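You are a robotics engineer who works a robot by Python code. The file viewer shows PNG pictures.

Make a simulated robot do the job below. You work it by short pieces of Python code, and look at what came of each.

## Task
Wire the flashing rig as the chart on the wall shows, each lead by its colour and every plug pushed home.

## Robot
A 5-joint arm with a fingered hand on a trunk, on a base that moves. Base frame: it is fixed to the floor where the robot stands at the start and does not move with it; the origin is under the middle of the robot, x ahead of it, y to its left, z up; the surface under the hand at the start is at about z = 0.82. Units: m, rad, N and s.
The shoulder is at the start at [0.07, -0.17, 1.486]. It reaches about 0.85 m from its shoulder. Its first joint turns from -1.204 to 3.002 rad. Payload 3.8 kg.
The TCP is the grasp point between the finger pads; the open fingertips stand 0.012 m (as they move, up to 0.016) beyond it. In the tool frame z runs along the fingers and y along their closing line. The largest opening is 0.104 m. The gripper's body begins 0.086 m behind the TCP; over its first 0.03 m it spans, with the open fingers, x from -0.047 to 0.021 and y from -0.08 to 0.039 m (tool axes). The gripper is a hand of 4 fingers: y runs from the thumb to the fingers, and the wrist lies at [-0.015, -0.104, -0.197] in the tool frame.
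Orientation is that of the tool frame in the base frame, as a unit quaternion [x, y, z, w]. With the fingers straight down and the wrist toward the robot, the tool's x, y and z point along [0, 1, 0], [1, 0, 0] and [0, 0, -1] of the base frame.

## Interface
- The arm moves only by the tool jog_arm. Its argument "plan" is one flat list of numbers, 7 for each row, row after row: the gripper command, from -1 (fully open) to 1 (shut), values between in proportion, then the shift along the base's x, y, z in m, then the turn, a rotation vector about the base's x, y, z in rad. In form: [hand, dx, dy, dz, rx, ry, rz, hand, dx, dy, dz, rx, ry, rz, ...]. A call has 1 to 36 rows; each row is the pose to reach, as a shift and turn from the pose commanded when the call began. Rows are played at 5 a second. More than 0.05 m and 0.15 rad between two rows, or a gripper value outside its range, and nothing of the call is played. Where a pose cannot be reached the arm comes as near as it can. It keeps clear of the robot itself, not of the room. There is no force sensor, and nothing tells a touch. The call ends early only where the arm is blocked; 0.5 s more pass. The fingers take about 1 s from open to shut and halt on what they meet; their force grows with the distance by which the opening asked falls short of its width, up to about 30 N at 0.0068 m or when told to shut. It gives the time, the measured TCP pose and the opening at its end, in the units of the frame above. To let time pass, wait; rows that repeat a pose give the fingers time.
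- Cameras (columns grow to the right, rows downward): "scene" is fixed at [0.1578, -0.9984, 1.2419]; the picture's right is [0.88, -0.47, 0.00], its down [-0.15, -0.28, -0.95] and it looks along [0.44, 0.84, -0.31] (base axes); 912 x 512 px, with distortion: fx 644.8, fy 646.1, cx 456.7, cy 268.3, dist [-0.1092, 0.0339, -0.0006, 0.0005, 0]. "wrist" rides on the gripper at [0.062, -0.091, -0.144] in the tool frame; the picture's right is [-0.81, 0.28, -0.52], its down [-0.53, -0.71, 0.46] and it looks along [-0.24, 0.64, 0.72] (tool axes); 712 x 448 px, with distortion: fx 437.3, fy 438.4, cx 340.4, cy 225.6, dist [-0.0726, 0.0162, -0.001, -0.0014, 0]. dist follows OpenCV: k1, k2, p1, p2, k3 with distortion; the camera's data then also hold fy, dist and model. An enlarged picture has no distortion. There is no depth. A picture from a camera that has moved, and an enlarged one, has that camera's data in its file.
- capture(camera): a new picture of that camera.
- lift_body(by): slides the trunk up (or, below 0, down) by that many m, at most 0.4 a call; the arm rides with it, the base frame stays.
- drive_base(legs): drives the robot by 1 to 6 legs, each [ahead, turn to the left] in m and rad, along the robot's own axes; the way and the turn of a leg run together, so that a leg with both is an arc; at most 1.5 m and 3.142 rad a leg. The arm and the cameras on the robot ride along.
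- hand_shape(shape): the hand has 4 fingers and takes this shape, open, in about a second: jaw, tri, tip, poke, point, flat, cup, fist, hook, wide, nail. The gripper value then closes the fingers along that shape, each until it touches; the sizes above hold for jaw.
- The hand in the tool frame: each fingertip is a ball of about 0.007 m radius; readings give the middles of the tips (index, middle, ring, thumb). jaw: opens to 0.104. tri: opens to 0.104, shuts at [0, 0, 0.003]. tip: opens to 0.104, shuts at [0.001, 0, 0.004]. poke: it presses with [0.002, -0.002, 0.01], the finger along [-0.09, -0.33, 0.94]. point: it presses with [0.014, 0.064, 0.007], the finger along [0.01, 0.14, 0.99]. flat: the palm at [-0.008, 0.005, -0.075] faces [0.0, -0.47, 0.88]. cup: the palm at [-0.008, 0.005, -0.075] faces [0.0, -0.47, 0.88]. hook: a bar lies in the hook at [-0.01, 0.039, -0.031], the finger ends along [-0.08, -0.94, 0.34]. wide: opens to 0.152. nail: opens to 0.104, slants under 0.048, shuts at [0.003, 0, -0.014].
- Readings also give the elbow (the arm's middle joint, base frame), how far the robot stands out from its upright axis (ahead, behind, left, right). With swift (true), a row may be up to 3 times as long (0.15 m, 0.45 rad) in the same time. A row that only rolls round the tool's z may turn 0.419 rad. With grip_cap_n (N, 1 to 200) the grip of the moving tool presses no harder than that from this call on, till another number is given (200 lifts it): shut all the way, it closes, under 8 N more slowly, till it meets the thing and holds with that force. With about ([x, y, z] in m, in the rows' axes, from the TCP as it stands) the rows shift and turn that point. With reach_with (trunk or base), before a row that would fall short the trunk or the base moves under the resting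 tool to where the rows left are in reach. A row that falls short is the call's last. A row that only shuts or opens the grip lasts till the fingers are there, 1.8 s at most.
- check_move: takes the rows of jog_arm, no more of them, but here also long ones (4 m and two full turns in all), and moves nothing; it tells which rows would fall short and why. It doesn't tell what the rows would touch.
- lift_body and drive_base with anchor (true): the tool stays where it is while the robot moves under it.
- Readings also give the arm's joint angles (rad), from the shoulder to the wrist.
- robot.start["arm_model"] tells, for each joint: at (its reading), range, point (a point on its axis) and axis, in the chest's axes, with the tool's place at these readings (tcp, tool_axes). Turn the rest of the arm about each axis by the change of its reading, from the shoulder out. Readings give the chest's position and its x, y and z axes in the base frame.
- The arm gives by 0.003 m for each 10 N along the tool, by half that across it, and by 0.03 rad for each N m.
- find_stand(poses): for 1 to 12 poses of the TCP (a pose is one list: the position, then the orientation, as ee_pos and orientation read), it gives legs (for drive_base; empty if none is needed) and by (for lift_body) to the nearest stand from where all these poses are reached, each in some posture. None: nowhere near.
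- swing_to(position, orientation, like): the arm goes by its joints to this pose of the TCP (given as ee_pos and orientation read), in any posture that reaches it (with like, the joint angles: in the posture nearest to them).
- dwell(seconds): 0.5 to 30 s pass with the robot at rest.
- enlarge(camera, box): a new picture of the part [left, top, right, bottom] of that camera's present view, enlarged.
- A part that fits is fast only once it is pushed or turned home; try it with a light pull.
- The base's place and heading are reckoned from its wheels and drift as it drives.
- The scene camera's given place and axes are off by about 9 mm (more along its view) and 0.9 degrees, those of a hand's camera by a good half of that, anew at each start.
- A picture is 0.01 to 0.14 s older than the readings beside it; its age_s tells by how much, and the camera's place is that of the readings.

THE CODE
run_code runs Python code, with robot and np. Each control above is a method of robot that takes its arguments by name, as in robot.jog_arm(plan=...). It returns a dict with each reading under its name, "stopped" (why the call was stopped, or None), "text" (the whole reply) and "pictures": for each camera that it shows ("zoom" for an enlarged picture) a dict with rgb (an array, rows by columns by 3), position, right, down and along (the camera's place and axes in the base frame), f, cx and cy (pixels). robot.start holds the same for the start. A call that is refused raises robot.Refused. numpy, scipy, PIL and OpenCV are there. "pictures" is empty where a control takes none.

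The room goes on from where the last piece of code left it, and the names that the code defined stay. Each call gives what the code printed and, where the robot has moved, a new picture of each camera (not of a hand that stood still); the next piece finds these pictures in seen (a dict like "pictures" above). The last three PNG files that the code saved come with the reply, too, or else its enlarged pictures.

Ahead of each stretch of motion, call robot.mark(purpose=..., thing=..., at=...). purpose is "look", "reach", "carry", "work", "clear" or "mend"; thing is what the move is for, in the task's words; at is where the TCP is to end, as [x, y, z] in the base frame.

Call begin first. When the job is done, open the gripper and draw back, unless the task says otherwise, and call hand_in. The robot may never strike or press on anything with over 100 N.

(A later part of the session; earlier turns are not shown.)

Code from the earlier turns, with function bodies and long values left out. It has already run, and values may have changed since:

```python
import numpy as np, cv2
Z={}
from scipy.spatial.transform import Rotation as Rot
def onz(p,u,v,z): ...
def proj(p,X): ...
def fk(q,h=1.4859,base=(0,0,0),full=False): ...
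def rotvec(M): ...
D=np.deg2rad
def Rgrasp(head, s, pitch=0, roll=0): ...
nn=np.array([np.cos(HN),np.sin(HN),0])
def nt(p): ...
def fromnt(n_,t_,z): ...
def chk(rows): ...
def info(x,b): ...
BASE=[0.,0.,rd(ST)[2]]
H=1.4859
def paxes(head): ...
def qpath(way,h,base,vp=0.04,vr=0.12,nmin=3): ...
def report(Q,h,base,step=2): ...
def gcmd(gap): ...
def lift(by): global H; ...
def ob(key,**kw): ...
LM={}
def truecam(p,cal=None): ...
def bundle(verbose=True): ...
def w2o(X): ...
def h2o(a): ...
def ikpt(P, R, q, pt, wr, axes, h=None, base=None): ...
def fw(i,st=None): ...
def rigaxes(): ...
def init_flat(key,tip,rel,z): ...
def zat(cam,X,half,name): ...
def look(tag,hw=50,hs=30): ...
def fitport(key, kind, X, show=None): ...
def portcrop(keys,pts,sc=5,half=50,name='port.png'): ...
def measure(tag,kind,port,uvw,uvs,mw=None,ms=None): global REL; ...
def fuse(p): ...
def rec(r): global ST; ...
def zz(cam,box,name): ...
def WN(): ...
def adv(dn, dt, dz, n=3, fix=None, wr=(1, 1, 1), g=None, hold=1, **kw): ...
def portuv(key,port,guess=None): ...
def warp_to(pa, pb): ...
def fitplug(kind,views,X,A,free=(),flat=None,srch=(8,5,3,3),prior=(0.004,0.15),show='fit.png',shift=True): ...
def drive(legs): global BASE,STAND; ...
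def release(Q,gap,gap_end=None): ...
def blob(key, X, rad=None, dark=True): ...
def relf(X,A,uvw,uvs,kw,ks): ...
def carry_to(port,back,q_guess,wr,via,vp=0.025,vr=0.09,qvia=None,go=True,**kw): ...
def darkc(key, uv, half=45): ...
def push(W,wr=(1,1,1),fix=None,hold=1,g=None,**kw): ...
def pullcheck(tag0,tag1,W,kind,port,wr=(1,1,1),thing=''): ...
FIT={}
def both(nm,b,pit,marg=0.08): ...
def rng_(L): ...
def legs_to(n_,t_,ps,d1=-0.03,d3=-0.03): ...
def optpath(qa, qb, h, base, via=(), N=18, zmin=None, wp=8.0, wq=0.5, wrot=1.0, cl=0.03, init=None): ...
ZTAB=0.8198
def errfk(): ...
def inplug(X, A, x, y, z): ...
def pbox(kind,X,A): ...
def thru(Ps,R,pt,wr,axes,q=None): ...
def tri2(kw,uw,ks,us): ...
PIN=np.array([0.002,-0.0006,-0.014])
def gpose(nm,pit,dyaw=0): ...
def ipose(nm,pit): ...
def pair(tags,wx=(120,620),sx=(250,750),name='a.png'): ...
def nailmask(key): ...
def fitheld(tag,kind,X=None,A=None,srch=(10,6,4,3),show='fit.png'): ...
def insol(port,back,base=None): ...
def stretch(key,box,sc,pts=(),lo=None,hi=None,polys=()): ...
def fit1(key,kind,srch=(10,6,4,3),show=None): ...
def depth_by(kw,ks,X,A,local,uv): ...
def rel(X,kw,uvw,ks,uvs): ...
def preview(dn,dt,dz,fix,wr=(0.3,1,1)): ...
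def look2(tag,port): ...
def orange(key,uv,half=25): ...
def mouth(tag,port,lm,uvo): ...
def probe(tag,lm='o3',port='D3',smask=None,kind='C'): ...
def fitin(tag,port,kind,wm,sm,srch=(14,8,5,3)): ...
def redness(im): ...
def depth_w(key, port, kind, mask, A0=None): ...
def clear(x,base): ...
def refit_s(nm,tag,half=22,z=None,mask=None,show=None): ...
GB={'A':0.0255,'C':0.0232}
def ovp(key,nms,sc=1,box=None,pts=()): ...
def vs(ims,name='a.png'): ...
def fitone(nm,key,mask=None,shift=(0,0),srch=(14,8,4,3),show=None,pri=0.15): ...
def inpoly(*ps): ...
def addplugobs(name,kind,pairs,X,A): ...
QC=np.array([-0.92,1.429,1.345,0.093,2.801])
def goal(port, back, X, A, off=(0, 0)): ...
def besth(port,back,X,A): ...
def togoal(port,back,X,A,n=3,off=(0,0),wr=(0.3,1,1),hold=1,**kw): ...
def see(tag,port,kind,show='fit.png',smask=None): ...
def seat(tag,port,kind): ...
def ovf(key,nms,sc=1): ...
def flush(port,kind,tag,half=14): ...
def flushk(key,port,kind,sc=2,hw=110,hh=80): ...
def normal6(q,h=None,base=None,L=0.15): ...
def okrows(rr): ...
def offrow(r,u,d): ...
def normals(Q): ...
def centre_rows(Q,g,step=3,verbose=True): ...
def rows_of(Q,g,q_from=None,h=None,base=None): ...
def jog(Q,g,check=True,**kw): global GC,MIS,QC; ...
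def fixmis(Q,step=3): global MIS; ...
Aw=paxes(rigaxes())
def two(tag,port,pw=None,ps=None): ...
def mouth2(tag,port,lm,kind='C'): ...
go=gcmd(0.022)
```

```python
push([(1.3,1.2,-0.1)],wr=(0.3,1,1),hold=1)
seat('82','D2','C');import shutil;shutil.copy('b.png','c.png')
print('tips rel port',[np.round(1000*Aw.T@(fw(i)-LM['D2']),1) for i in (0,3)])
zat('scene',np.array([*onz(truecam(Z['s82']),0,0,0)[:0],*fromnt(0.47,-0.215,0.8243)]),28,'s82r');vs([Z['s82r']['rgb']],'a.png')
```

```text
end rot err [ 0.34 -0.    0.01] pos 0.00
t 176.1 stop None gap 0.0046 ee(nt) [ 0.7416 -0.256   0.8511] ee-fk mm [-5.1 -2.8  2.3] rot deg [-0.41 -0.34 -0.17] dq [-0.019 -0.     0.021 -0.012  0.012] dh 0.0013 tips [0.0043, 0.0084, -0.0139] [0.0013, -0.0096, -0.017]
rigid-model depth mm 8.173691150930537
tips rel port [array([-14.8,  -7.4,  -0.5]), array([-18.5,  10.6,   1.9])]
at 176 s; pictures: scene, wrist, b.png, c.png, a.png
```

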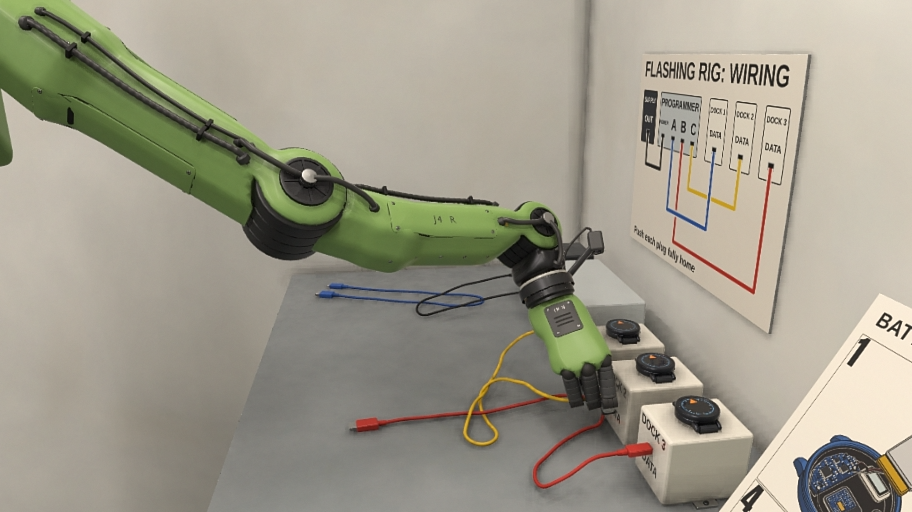

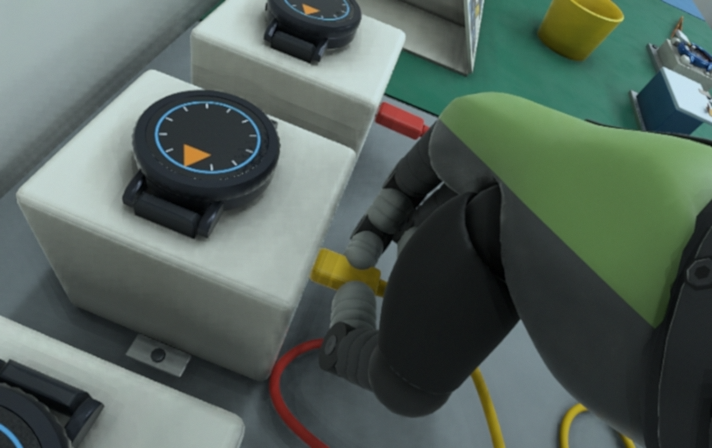

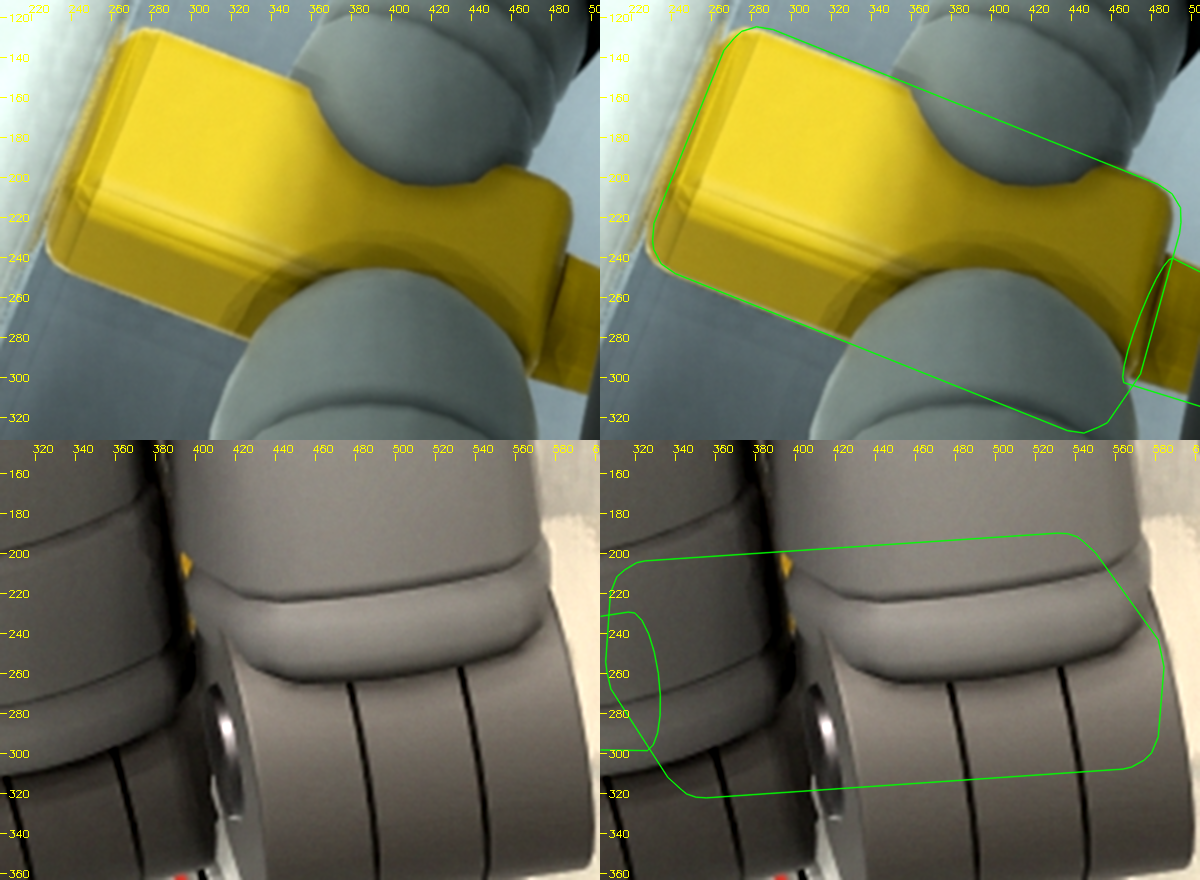

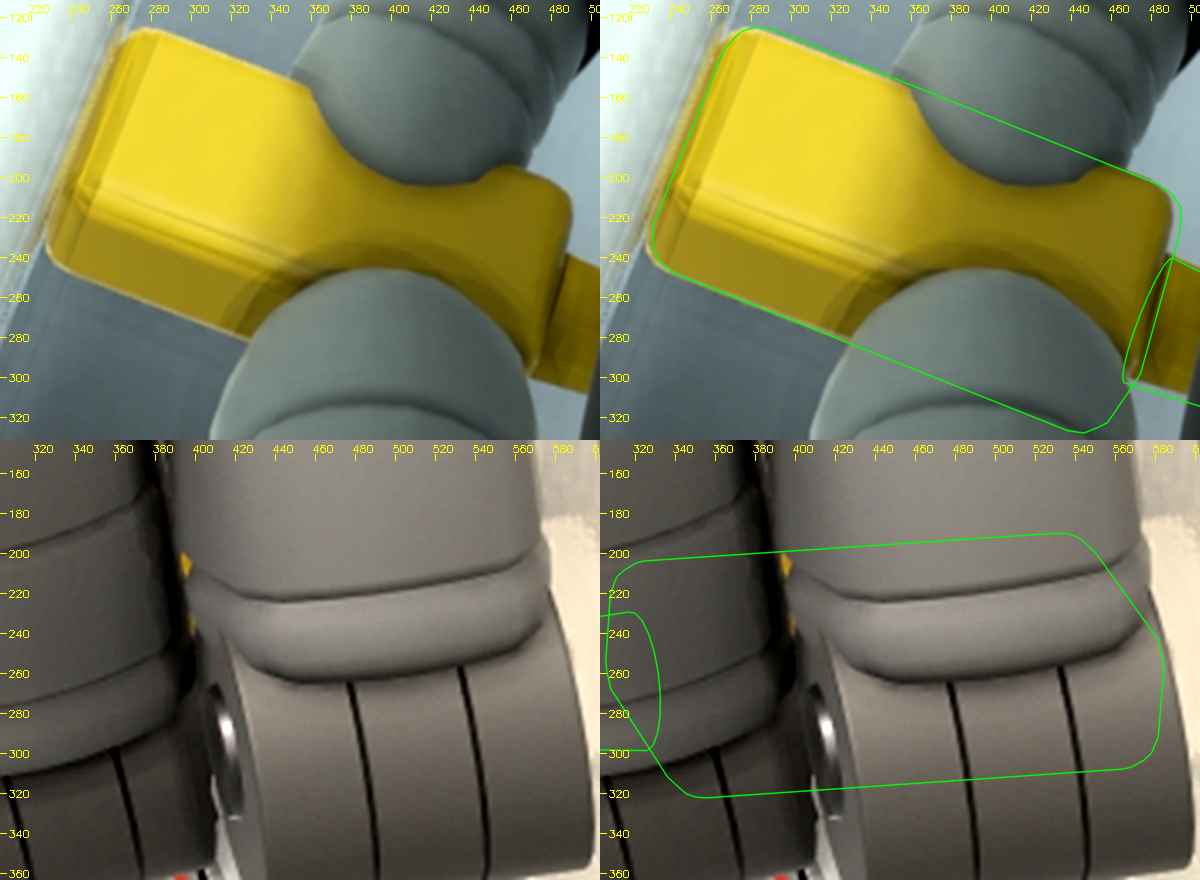

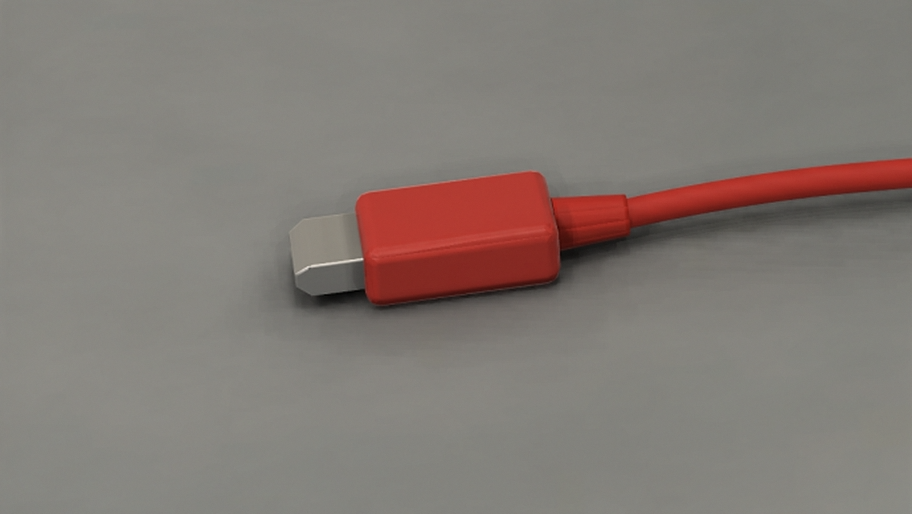

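```python
z=ZTAB+0.0045
X,A=init_flat('s82r',(293,258),(628,215),z)
FIT['rA']=fitplug('A',{'s82r':None},X,A,flat=z,srch=(14,8,4,3))[:2]
GB['A']=0.0275
for psi in list(range(18,48,4))+[56,58,60,62,64]:
    b=(BASE[0],BASE[1],D(psi))
    for pit in (22,):
        g,i=both('rA',b,pit)
        print(psi,pit,'G',[info(x,b) for x in g],'I',[info(x,b) for x in i])
print(H,np.rad2deg(BASE[2]))
```

```text
fit A n 167 med|r| 0.37 tip [ 0.448  -0.2133  0.8243] head 186.70 pitch 0.01 roll 0.03 ray miss mm 0.00
18 22 G ['q=[-0.91  2.11  1.62  0.85  1.49] h=1.13 sv=0.145 dn=1.7 dt=1.9 dz=-1.7 cl=0.03'] I []
22 22 G ['q=[-0.99  2.01  1.57  0.82  1.42] h=1.17 sv=0.145 dn=1.7 dt=1.6 dz=-2.1 cl=0.03'] I []
26 22 G ['q=[-1.05  1.91  1.53  0.81  1.37] h=1.20 sv=0.145 dn=1.6 dt=1.4 dz=-2.3 cl=0.03'] I []
30 22 G [] I []
34 22 G [] I []
38 22 G [] I []
42 22 G [] I []
46 22 G [] I []
56 22 G [] I []
58 22 G [] I ['q=[ 0.61  0.93  0.7  -1.74  2.35] h=1.21 sv=0.099 dn=-1.6 dt=-1.4 dz=0.3 cl=0.03']
60 22 G [] I ['q=[ 0.61  0.92  0.54 -1.6   2.39] h=1.24 sv=0.089 dn=-1.9 dt=-1.4 dz=0.6 cl=0.03']
62 22 G [] I ['q=[ 0.62  0.93  0.41 -1.5   2.4 ] h=1.26 sv=0.085 dn=-2.1 dt=-1.3 dz=0.8 cl=0.03']
64 22 G [] I ['q=[ 0.64  0.95  0.3  -1.42  2.41] h=1.27 sv=0.083 dn=2.3 dt=1.2 dz=-1.0 cl=0.03']
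1.2998292840239345 35.47173868653112
at 176 s; pictures: fit.png
```

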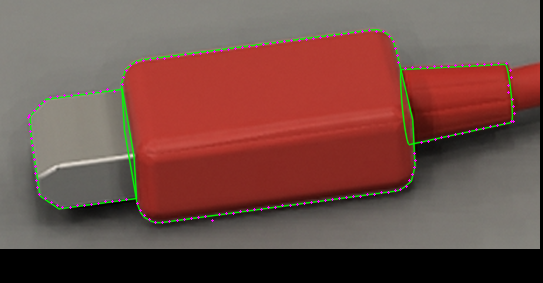

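```python
robot.mark(purpose='clear',thing='yellow lead, narrow plug in DOCK 2',at=[float(v) for v in fk(QC,H,BASE)[0]-0.032*nn+[0,0,0.03]])
go=gcmd(0.022)
push([(-4,-2,0),(-5,-2.5,0),(-14,-3,6),(-25,-3,18),(-32,-3,30)],wr=(0.15,1,0.6),hold=0,g=[1,go,go,go,go])
vs([flush('D2','C','s83a',11),flush('D3','C','s83b',13)],'a.png')
Z['W83']=WN();zat('wrist',LM['D2']-0.008*nn,26,'w83a');zat('wrist',LM['D3']-0.008*nn,20,'w83b')
vs([np.hstack([flushk('w83a','D2','C',1.4,200,150),flushk('w83b','D3','C',1.4,200,150)])],'b.png')
```

```text
end rot err [-6.62 -0.01 -0.11] pos 0.00
t 177.8 stop None gap 0.0226 ee(nt) [ 0.7159 -0.2579  0.8824] ee-fk mm [ 1.2 -0.4  3.3] rot deg [-0.19 -0.35  0.13] dq [-0.004  0.006  0.009 -0.002  0.002] dh 0.0021 tips [0.0019, 0.0184, -0.0139] [0.0017, -0.0185, -0.0143]
at 178 s; pictures: scene, wrist, a.png, b.png
```

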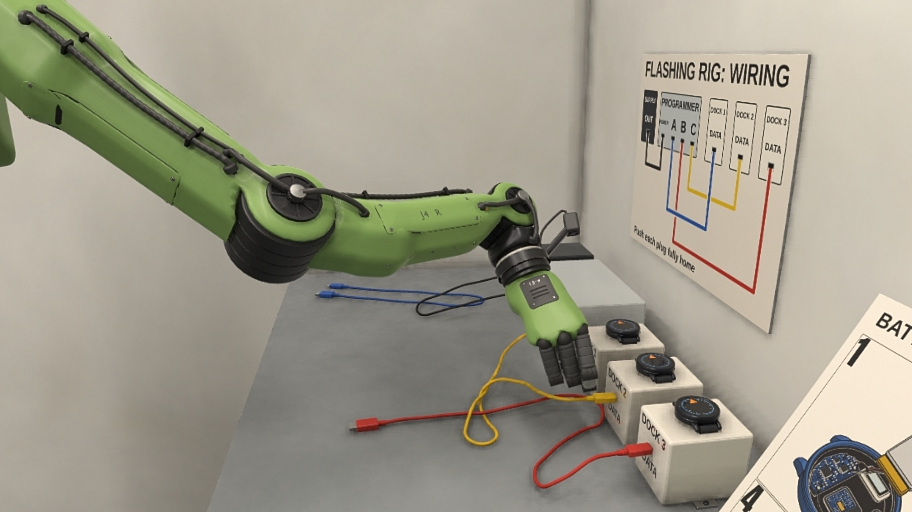

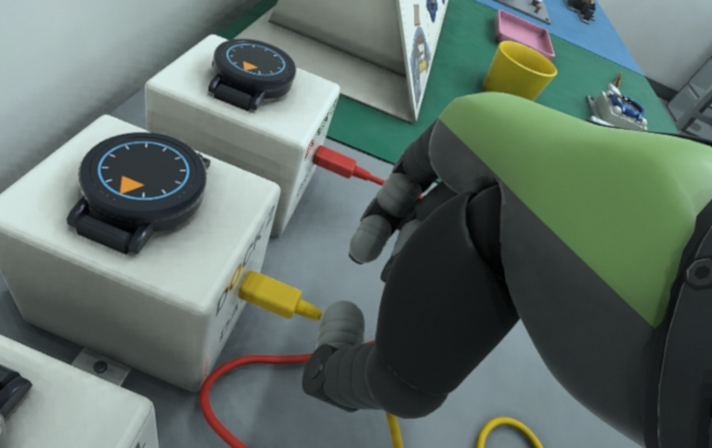

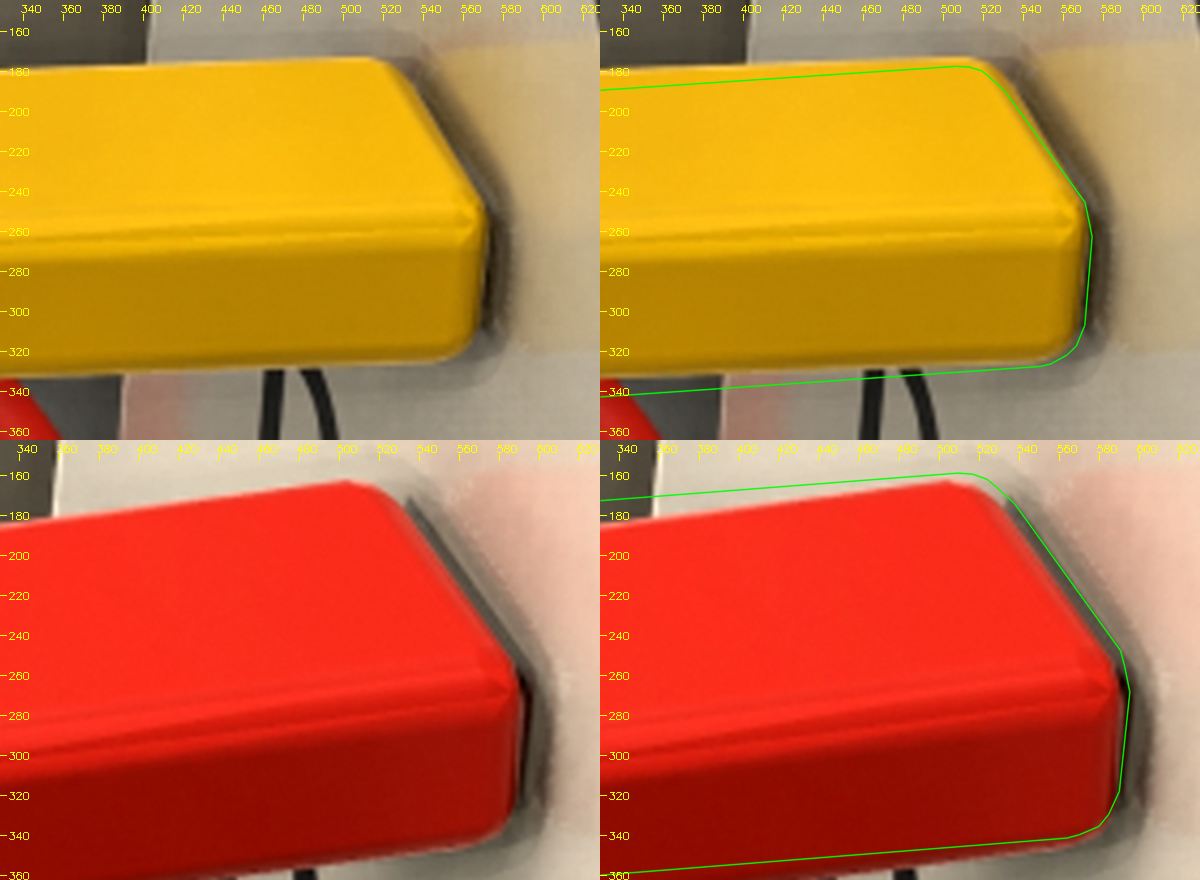

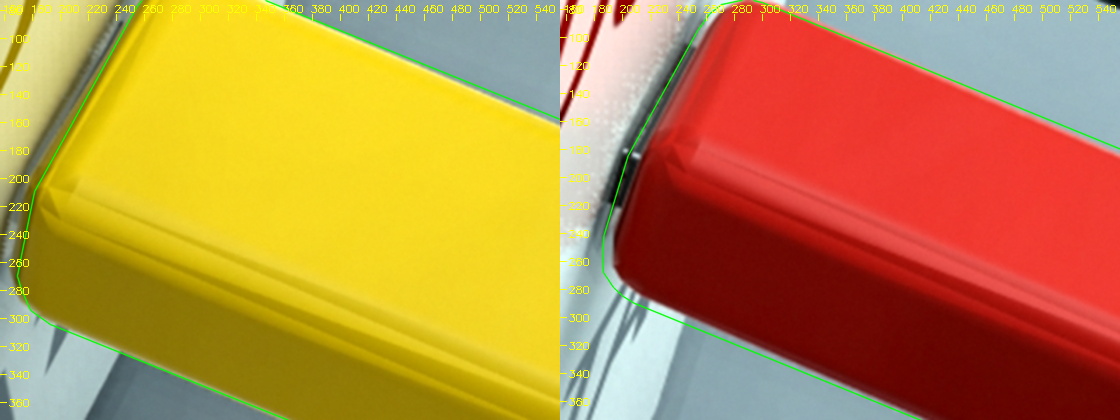

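```python
robot.mark(purpose='mend',thing='red lead, narrow plug in DOCK 3: press it fully home',at=[float(v) for v in w2o(LM['D3'])-0.02*nn+[0,0,-0.014]])
for psi in (33,30,26.5):
    b=(BASE[0],BASE[1],D(psi));print(psi,np.round(nt(fk(QC,H,b)[0]),3),clear(np.r_[QC,H],b))
drive([[0,D(26.5)-BASE[2]]])
Z['W84']=WN();g_=proj(truecam(Z['W84']),LM['o3'])[0];u_=orange('W84',g_,25);print(g_,u_);ob('W84',o3=(*u_,0.3));bundle()
Aw=paxes(rigaxes());FIT['hC']=(LM['D3']+Aw[:,0]*0.006,Aw)
zat('wrist',LM['D3']-0.018*nn,55,'w84');vs([ovf('w84',['hC'])],'a.png')
print('tips rel port',[np.round(1000*Aw.T@(fw(i)-LM['D3']),1) for i in (0,3)])
```

```text
33 [ 0.711 -0.29   0.879] 0.060074645273719786
30 [ 0.705 -0.33   0.879] 0.06549157939017758
26.5 [ 0.695 -0.375  0.879] 0.07414178440055091
base [-0.0462 -0.1938] 26.62142194504794 [0.492, 0.272, 0.309, 0.703]
t 179.0 stop None gap 0.0226 ee(nt) [ 0.6967 -0.3747  0.8816] ee-fk mm [ 0.9 -0.   2.5] rot deg [-0.04 -0.42  0.22] dq [-0.001  0.004  0.006  0.     0.001] dh 0.0021 tips [0.0019, 0.0184, -0.0139] [0.0017, -0.0185, -0.0143]
[ 35.1338 220.4645] [ 33.031  219.7227]
cost 58.68800707244185 w [ 0.0006  0.0029 -0.0024 -0.0088  0.0004 -0.0064] s [-0.0044  0.0062 -0.0158  0.0031 -0.0014  0.0046] stands {0: array([0., 0., 0.]), 1: array([ 0.001 , -0.0011,  0.0111]), 2: array([0.0015, 0.0028, 0.0044]), 3: array([ 0.0036,  0.0009, -0.0024]), 4: array([0.0026, 0.0019, 0.0043]), 5: array([0.0025, 0.0005, 0.0011]), 6: array([0.0021, 0.0009, 0.0009])}
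  big w3_k f0 [-4.6832 -0.4058]
  big W17 B [ 1.3773 -3.0944]
tips rel port [array([-65.9, -28.4,  31.9]), array([-60.5,   8. ,  28.9])]
at 179 s; pictures: scene, wrist, a.png
```

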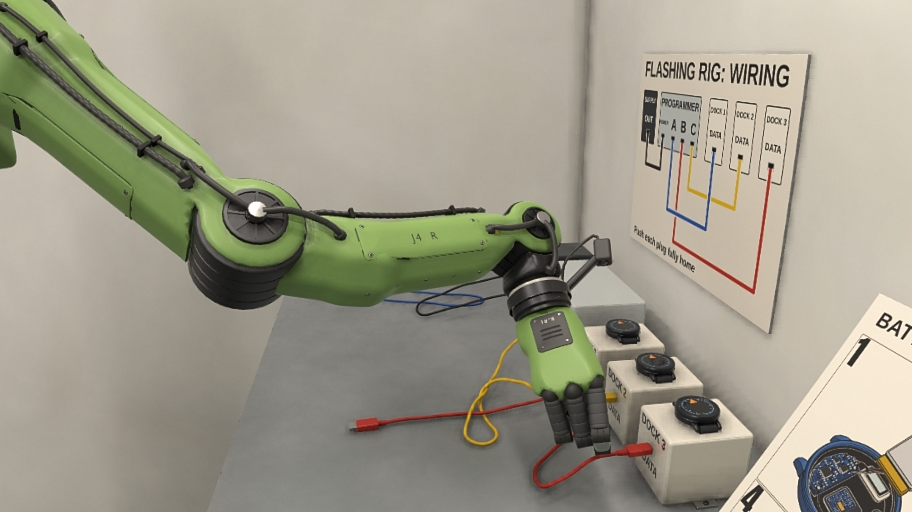

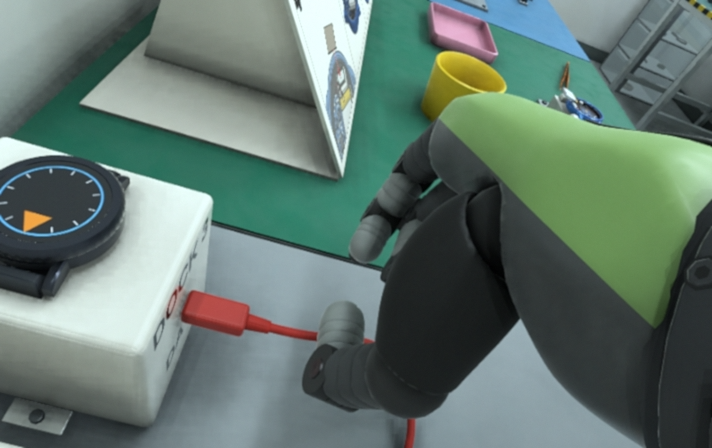

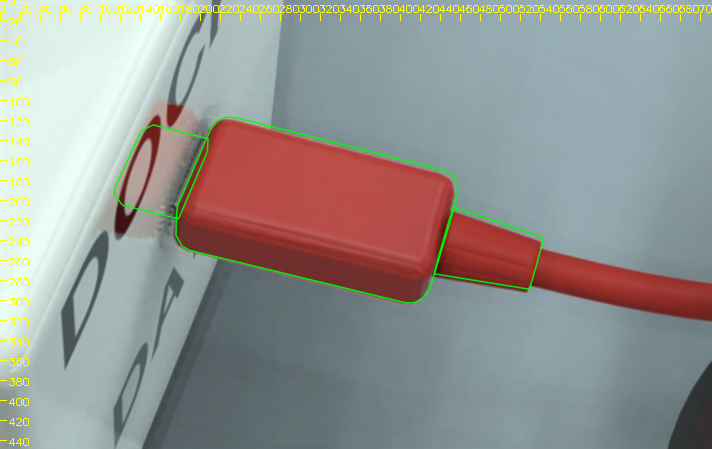

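```python
PC=np.array([0.0026,-0.0014,-0.0146]);hn=h2o(rigaxes());Ao=paxes(hn);E0=fromnt(0.0,0.0,0.0022)
Pt=w2o(LM['D3'])+Ao@np.array([-21.5,-0.3,-0.7])/1000-E0;Rt=Rgrasp(hn,1,D(19))
pa,Ra=fk(QC,H,BASE);P0=pa+Ra@PC
Ps=[P0+(Pt-P0)*s+Ao@np.array([0,1,0])*(Ao[:,1]@(Pt-P0))*w for s,w in ((0.1,0.05),(0.3,0.2),(0.55,0.3),(0.78,0.2),(0.93,0.07),(1,0))]
Q=[];q=QC
for k,P_ in enumerate(Ps):
    s=min(1,(k+1)/4);q,e,er=ikpt(P_,Rot.from_rotvec(rotvec(Rt@Ra.T)*s).as_matrix()@Ra,q,PC,(0.3,1,1),Ao);Q.append(q)
print(np.round(Q,2),er,[round(clear(np.r_[q,H],BASE),3) for q in Q])
jog(np.array(Q+[q]),[go]*6+[1],grip_cap_n=8)
HT=PC+Rt.T@Ao[:,0]*0.028;HA=Rt.T@Ao
seat('85','D3','C')
print('tips rel port',[np.round(1000*Aw.T@(fw(i)-LM['D3']),1) for i in (0,3)])
```

```text
[[ 0.32  0.82  1.03 -1.67  2.21]
 [ 0.33  0.82  1.   -1.61  2.19]
 [ 0.35  0.81  0.94 -1.53  2.16]
 [ 0.37  0.8   0.89 -1.45  2.13]
 [ 0.41  0.8   0.82 -1.4   2.11]
 [ 0.43  0.79  0.79 -1.38  2.11]] [ 0.6254 -0.0055  0.0208] [np.float64(0.069), np.float64(0.059), np.float64(0.046), np.float64(0.035), np.float64(0.027), np.float64(0.024)]
t 181.9 stop None gap 0.0086 ee(nt) [ 0.7402 -0.3632  0.85  ] ee-fk mm [1.  1.  2.3] rot deg [-0.1  -0.09  0.32] dq [-0.002  0.004  0.004  0.002 -0.002] dh 0.0021 tips [0.0037, 0.0107, -0.0144] [0.0013, -0.013, -0.0158]
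rigid-model depth mm 8.121167937275164
tips rel port [array([-18.7, -11.3,  -0.1]), array([-21.6,  12.4,   0.7])]
at 182 s; pictures: scene, wrist, b.png
```

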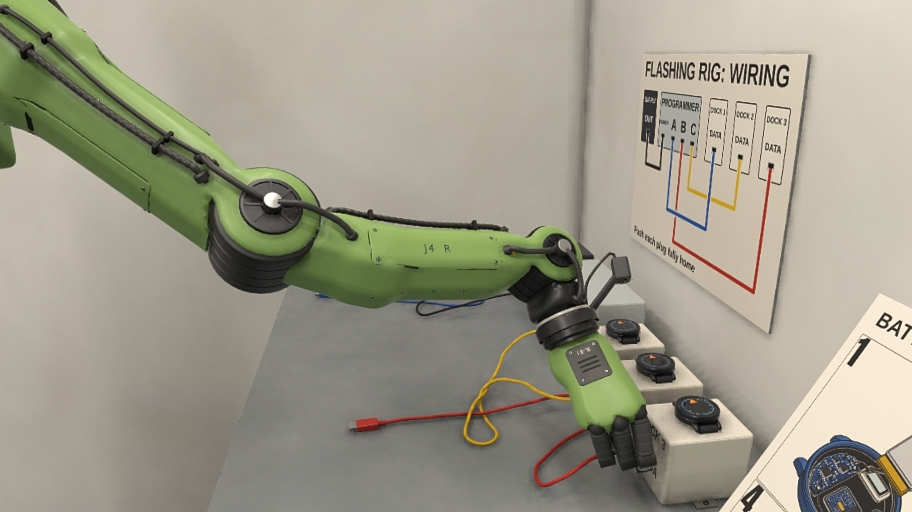

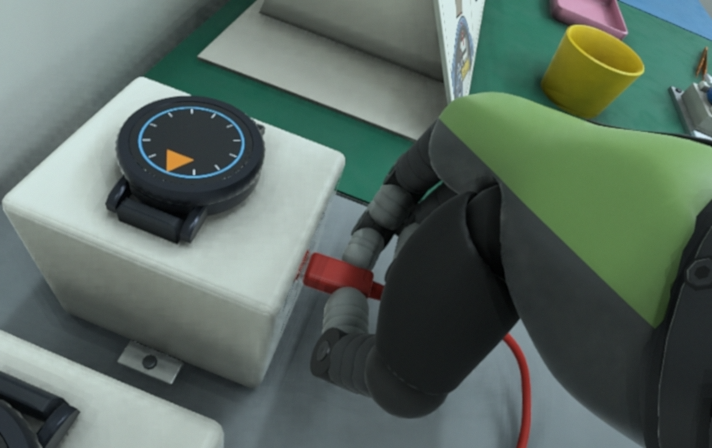

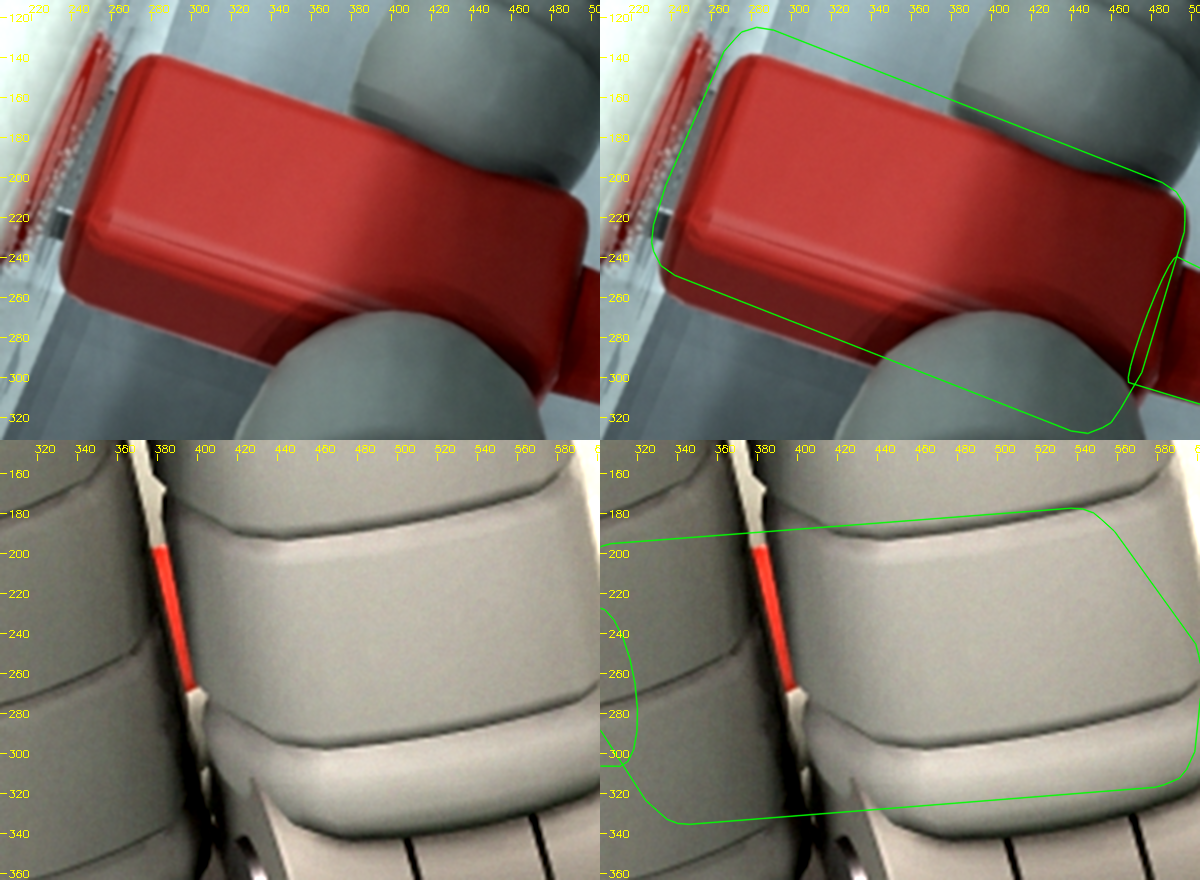

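```python
robot.mark(purpose='work',thing='push the red narrow plug fully home in DOCK 3',at=[float(v) for v in fk(QC,H,BASE)[0]+0.008*nn])
push([(0.7,1.0,0.2),(3,2.4,0.4),(5.5,3.9,0.5),(7.5,5.0,0.5)],wr=(0.3,1,1),hold=1,grip_cap_n=200)
seat('86','D3','C')
print('tips rel port',[np.round(1000*Aw.T@(fw(i)-LM['D3']),1) for i in (0,3)])
```

```text
end rot err [ 1.53 -0.02  0.05] pos 0.00
t 183.3 stop None gap 0.0057 ee(nt) [ 0.7425 -0.3621  0.8499] ee-fk mm [-4.2 -3.3  1.7] rot deg [-0.23  0.06 -0.44] dq [-0.005  0.003  0.004 -0.01   0.006] dh 0.0010 tips [0.0037, 0.0097, -0.014] [0.0011, -0.0108, -0.0169]
rigid-model depth mm 10.455573906237497
tips rel port [array([-16.4,  -9.1,  -1.5]), array([-19.6,  11.3,   1.1])]
at 183 s; pictures: scene, wrist, b.png
```

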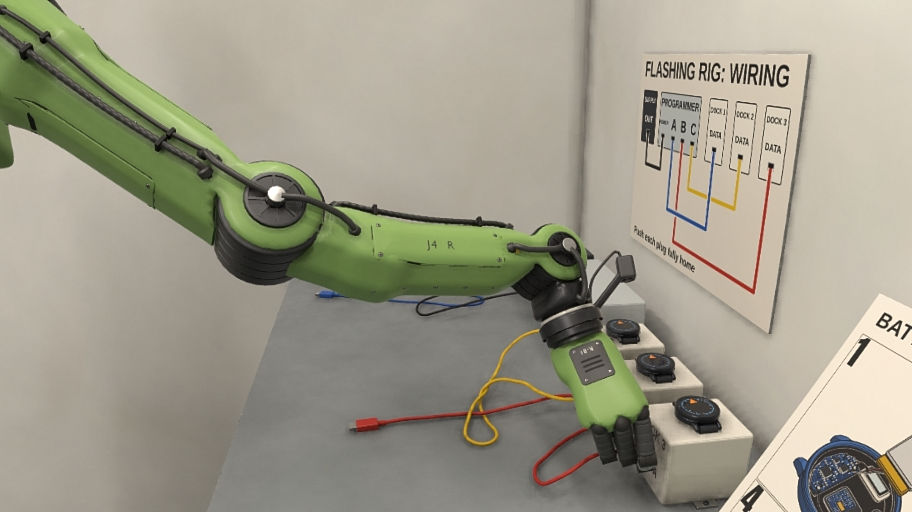

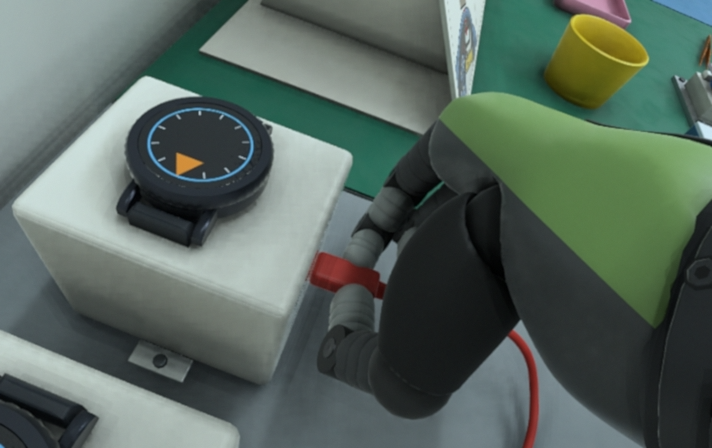

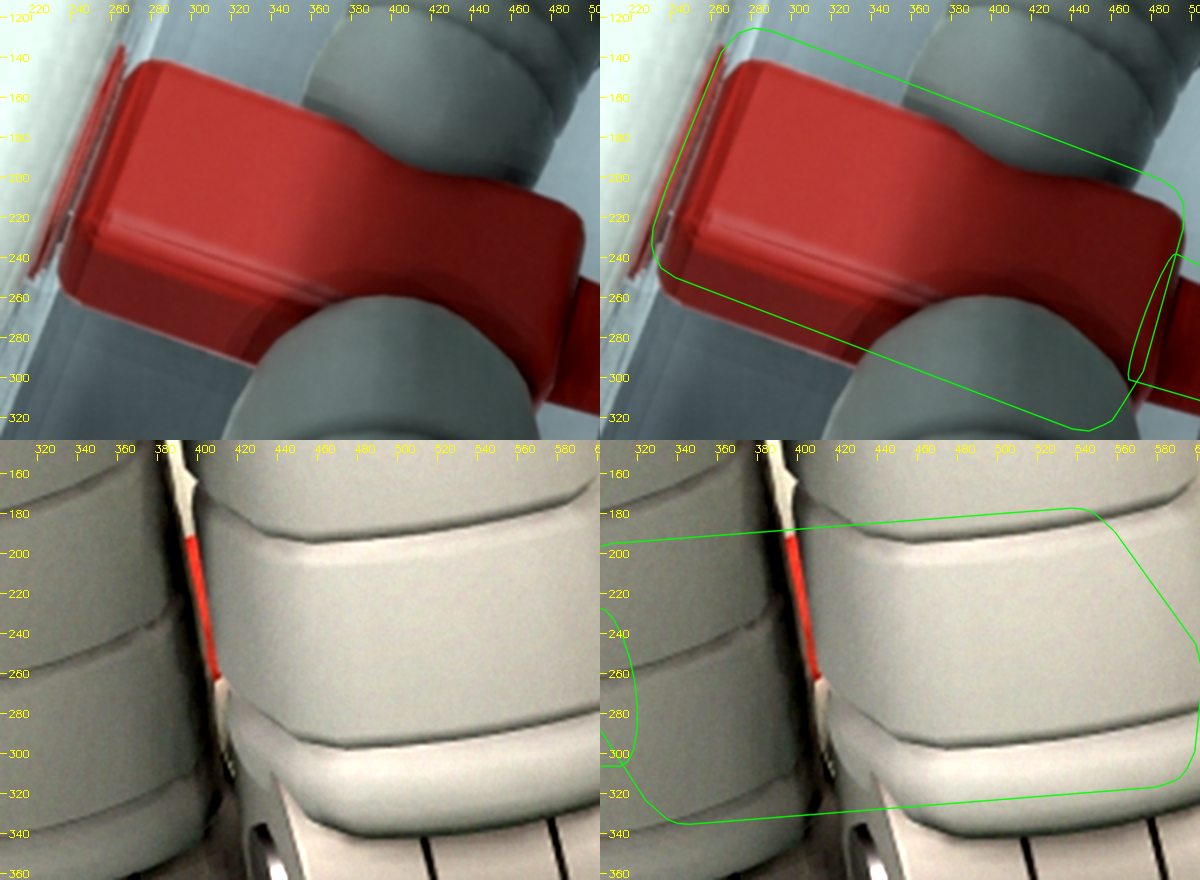

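```python
push([(1.6,1.1,0)],wr=(0.3,1,1),hold=1)
robot.mark(purpose='clear',thing='red lead, narrow plug in DOCK 3',at=[float(v) for v in fk(QC,H,BASE)[0]-0.032*nn+[0,0,0.03]])
push([(-4,-2.5,0),(-5,-3.2,0),(-14,-3.5,6),(-25,-3.5,18),(-32,-3.5,30)],wr=(0.15,1,0.6),hold=0,g=[1,go,go,go,go])
vs([flush('D3','C','s87b',13)],'a.png')
Z['W87']=WN();zat('wrist',LM['D3']-0.008*nn,26,'w87b')
vs([np.hstack([flushk('w83a','D2','C',1.4,200,150),flushk('w87b','D3','C',1.4,200,150)])],'b.png')
```

```text
end rot err [ 0.35 -0.01  0.01] pos 0.00
t 184.0 stop None gap 0.0058 ee(nt) [ 0.7451 -0.3609  0.8497] ee-fk mm [-3.2 -3.3  1.5] rot deg [-0.39 -0.14 -0.67] dq [-0.006  0.002  0.002 -0.005  0.01 ] dh 0.0010 tips [0.0025, 0.01, -0.0142] [-0.0005, -0.0109, -0.0174]
end rot err [-6.81 -0.   -0.14] pos 0.00
t 185.5 stop None gap 0.0225 ee(nt) [ 0.7171 -0.364   0.8813] ee-fk mm [ 0.8 -1.2  2.9] rot deg [-0.08 -0.62  0.04] dq [-0.006  0.006  0.008  0.001  0.006] dh 0.0011 tips [0.0015, 0.0186, -0.0143] [0.0026, -0.0187, -0.0161]
at 185 s; pictures: scene, wrist, a.png, b.png
```

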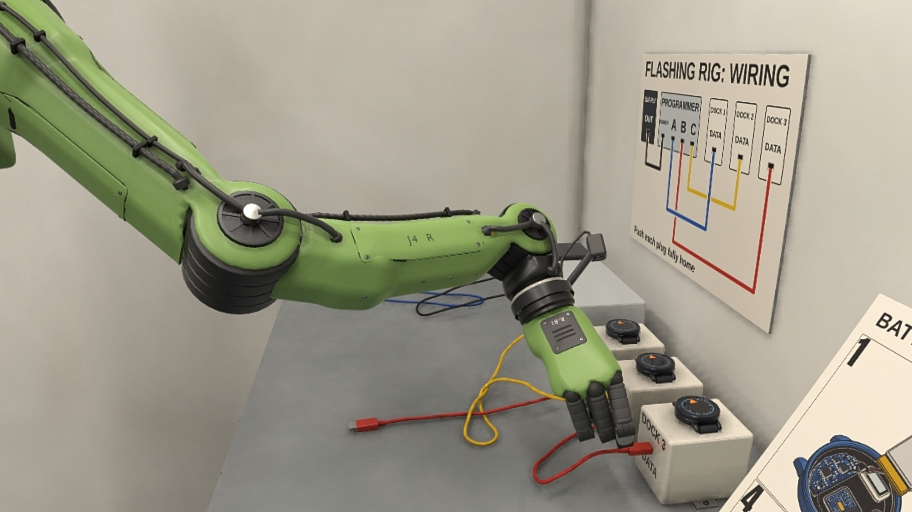

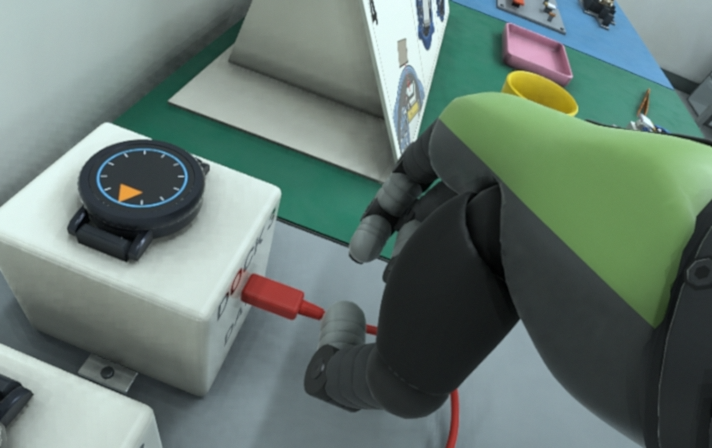

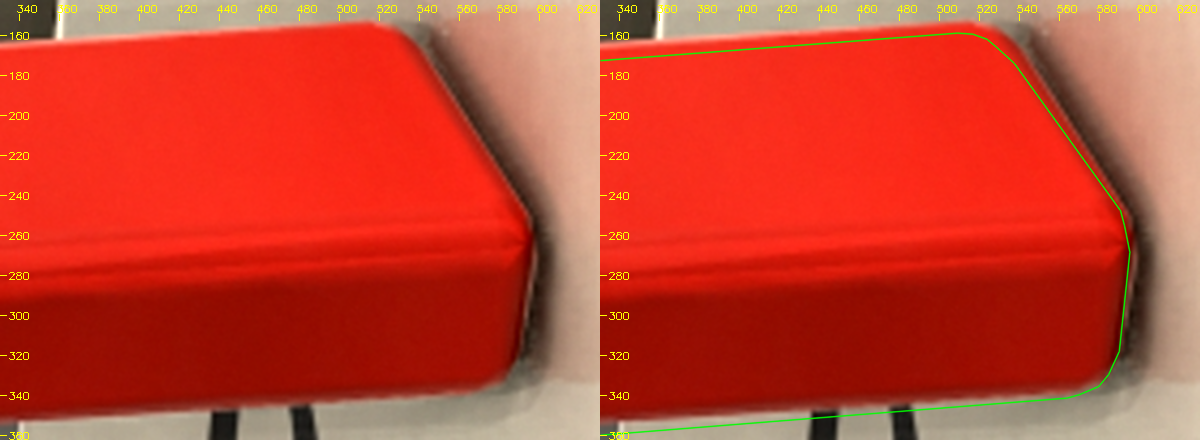

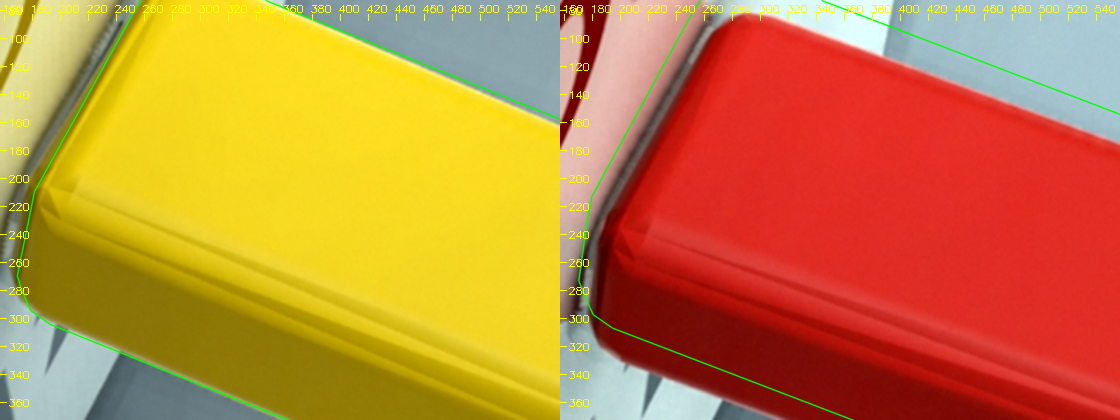

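```python
zat('scene',FIT['rA'][0]-0.02*FIT['rA'][1][:,0],26,'s87r');FIT['rA']=fitone('rA','s87r')[:2]
X,A=FIT['rA'];hd=h2o(np.arctan2(A[1,0],A[0,0]))
for pit in (20,22,24):
    g,i=both('rA',BASE,pit,marg=0.05);print(pit,[info(x,BASE) for x in g],[x[5] for x in g])
g,i=both('rA',BASE,22,marg=0.05);hG=g[0][5];qG=g[0][:5]
Pg=inplug(X,A,-27.5,0,8.4);Rg=Rgrasp(hd,1,D(22))
qh,e,er=ikpt(Pg+[0,0,0.018],Rg,qG,PIN,(1,0.15,0.7),paxes(hd),h=hG);print(qh,e,er)
pa,pb=fk(QC,H,BASE)[0],fk(qh,H,BASE)[0]
way=optpath(QC,qh,H,BASE,zmin=lambda p:min(0.9,pa[2]+0.4*np.linalg.norm((p-pa)[:2])),xpen=lambda p,R:[60*max(0,p@nn-pa@nn-0.02*(R[:,0]@nn-0.93))])
Q=qpath(way,H,BASE,vp=0.04,vr=0.135);report(Q,H,BASE,2)
fixmis(Q,4);print(chk(rows_of(Q,gcmd(0.028))))
```

```text
fit A n 180 med|r| 0.34 tip [ 0.4479 -0.2132  0.8243] head 186.55 pitch 0.02 roll 0.04 ray miss mm 0.00
20 ['q=[-1.05  1.89  1.54  0.76  1.34] h=1.21 sv=0.142 dn=1.6 dt=1.4 dz=-2.5 cl=0.03'] [np.float64(1.2074405400722932)]
22 ['q=[-1.05  1.9   1.53  0.8   1.37] h=1.20 sv=0.145 dn=1.6 dt=1.3 dz=-2.4 cl=0.03'] [np.float64(1.201122834909442)]
24 ['q=[-1.05  1.91  1.51  0.85  1.4 ] h=1.19 sv=0.148 dn=1.6 dt=1.3 dz=-2.3 cl=0.03'] [np.float64(1.194434089249509)]
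[-1.0445  1.9211  1.4819  0.9173  1.4351] 4.649799200205541e-06 [-0.0627 -4.8652  0.0681]
0 [ 0.27  0.83  1.1  -1.58  2.14] [ 0.716 -0.36   0.88 ] cl 0.058 xhead 4 z [ 0.34 -0.07 -0.94]
2 [ 0.11  0.87  1.29 -1.5   2.1 ] [ 0.713 -0.347  0.885] cl 0.064 xhead 18 z [ 0.39 -0.03 -0.92]
4 [-0.06  0.93  1.46 -1.37  2.08] [ 0.708 -0.331  0.893] cl 0.072 xhead 34 z [ 0.43  0.03 -0.9 ]
6 [-0.23  1.02  1.58 -1.19  2.06] [ 0.7   -0.314  0.898] cl 0.079 xhead 50 z [ 0.44  0.1  -0.89]
8 [-0.38  1.12  1.64 -0.98  2.06] [ 0.69  -0.294  0.9  ] cl 0.083 xhead 66 z [ 0.41  0.19 -0.89]
10 [-0.51  1.24  1.66 -0.74  2.06] [ 0.678 -0.275  0.9  ] cl 0.084 xhead 80 z [ 0.33  0.26 -0.91]
12 [-0.63  1.35  1.64 -0.49  2.05] [ 0.664 -0.255  0.9  ] cl 0.086 xhead 94 z [ 0.22  0.3  -0.93]
14 [-0.71  1.46  1.6  -0.23  2.01] [ 0.645 -0.239  0.9  ] cl 0.090 xhead 108 z [ 0.08  0.31 -0.95]
16 [-0.78  1.54  1.55  0.03  1.94] [ 0.621 -0.227  0.901] cl 0.099 xhead 122 z [-0.05  0.29 -0.95]
18 [-0.83  1.61  1.51  0.28  1.84] [ 0.591 -0.22   0.904] cl 0.117 xhead 136 z [-0.18  0.25 -0.95]
20 [-0.89  1.69  1.48  0.49  1.74] [ 0.557 -0.216  0.91 ] cl 0.130 xhead 150 z [-0.28  0.18 -0.94]
22 [-0.95  1.77  1.47  0.68  1.62] [ 0.521 -0.213  0.918] cl 0.136 xhead 164 z [-0.36  0.1  -0.93]
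24 [-1.01  1.87  1.48  0.85  1.5 ] [ 0.486 -0.212  0.927] cl 0.142 xhead 179 z [-0.43 -0.   -0.9 ]
26 [-1.04  1.92  1.48  0.92  1.44] [ 0.469 -0.212  0.932] cl 0.145 xhead -173 z [-0.45 -0.05 -0.89]
centres {0: 0.75, 4: -0.5, 8: -0.25, 12: 1.0, 16: 2.0, 20: 0.75, 24: 1.0, 26: 1.5} widths [8.0, 5.0, 7.0, 4.0, 4.5, 4.0, 4.0, 4.5]
MIS [ 0.4267 -0.9775  1.9511] [-0.1847  0.0802 -0.0978] resid [ 0.67 -0.36 -0.14  0.08  0.36 -0.58 -0.06  0.49]
every row is in reach
at 185 s; pictures: scene, wrist, 1168_zoom.png
```

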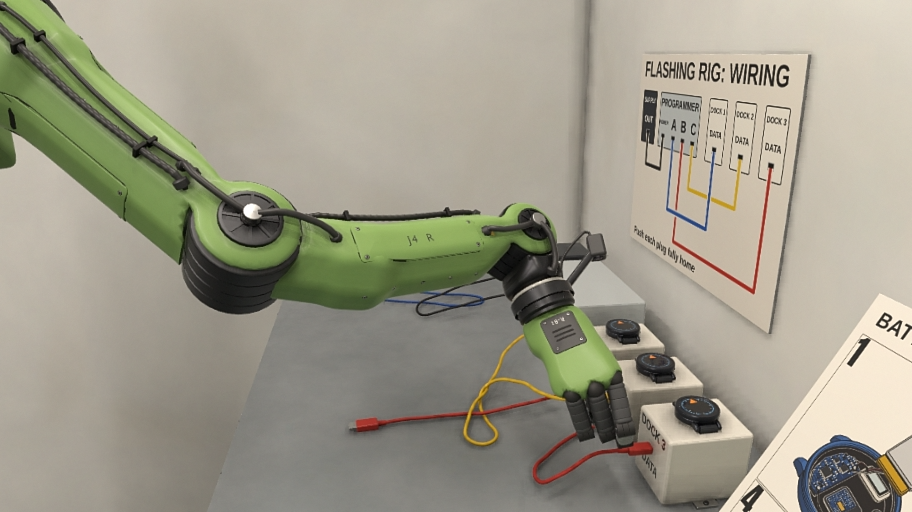

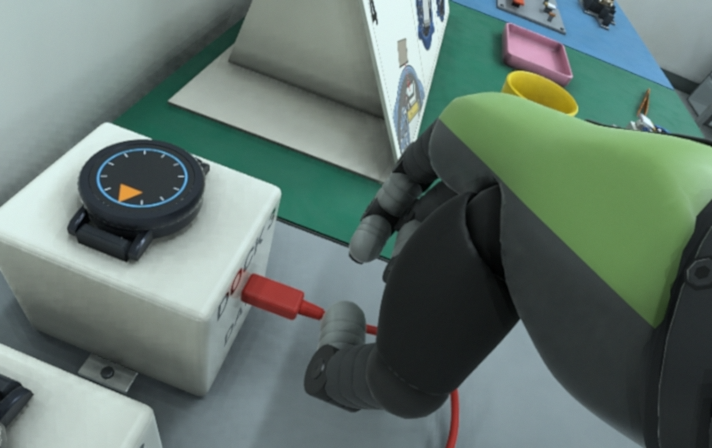

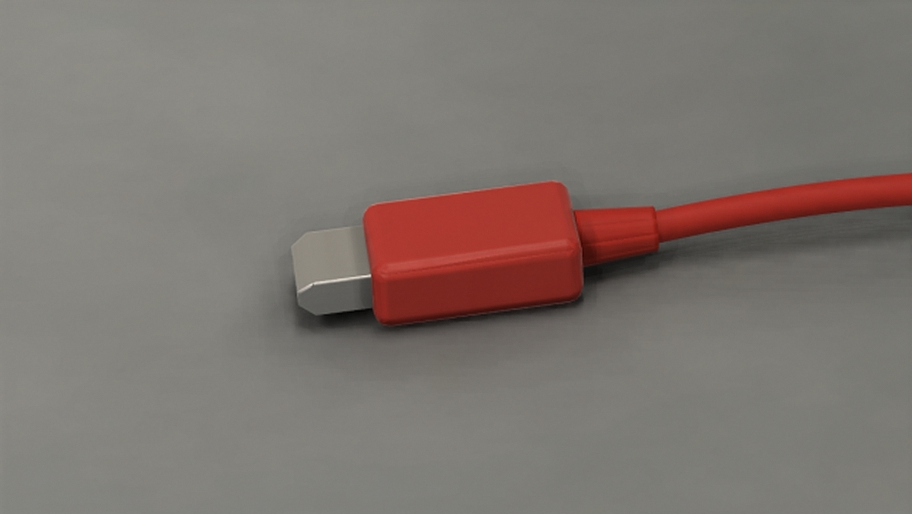

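```python
way=optpath(QC,qh,H,BASE,zmin=lambda p:min(0.92,pa[2]+0.6*np.linalg.norm((p-pa)[:2])),xpen=lambda p,R:[60*max(0,p@nn-pa@nn-0.02*(R[:,0]@nn-0.93))])
Q=qpath(way,H,BASE,vp=0.04,vr=0.135);print(len(Q),Q[:,0].min())
robot.mark(purpose='reach',thing='red lead, wide plug',at=[float(v) for v in Pg-Rg@PIN])
jog(Q,gcmd(0.028))
print(clear(np.r_[QC,hG],BASE))
lift(hG-H)
Z['W88']=WN();zat('wrist',X-0.018*A[:,0],66,'w88');zat('scene',X-0.02*A[:,0],28,'s88')
vs([ovp('w88',['rA']),ovp('s88',['rA'])],'b.png')
```

```text
27 -1.0444833877084883
t 191.5 stop None gap 0.0281 ee(nt) [ 0.4678 -0.2105  0.9336] ee-fk mm [-1.   1.4  2.1] rot deg [0.09 0.21 0.21] dq [-0.001  0.002 -0.004  0.008  0.001] dh 0.0015 tips [0.0018, 0.0206, -0.013] [0.0021, -0.0218, -0.0152]
0.04667972146916358
t 193.2 stop None gap 0.0281 ee(nt) [ 0.4689 -0.2109  0.8346] ee-fk mm [0.  0.9 1.8] rot deg [0.06 0.2  0.1 ] dq [ 0.     0.004 -0.005  0.008  0.005] dh -0.0008 tips [0.0018, 0.0206, -0.013] [0.0021, -0.0218, -0.0152]
at 193 s; pictures: scene, wrist, b.png
```

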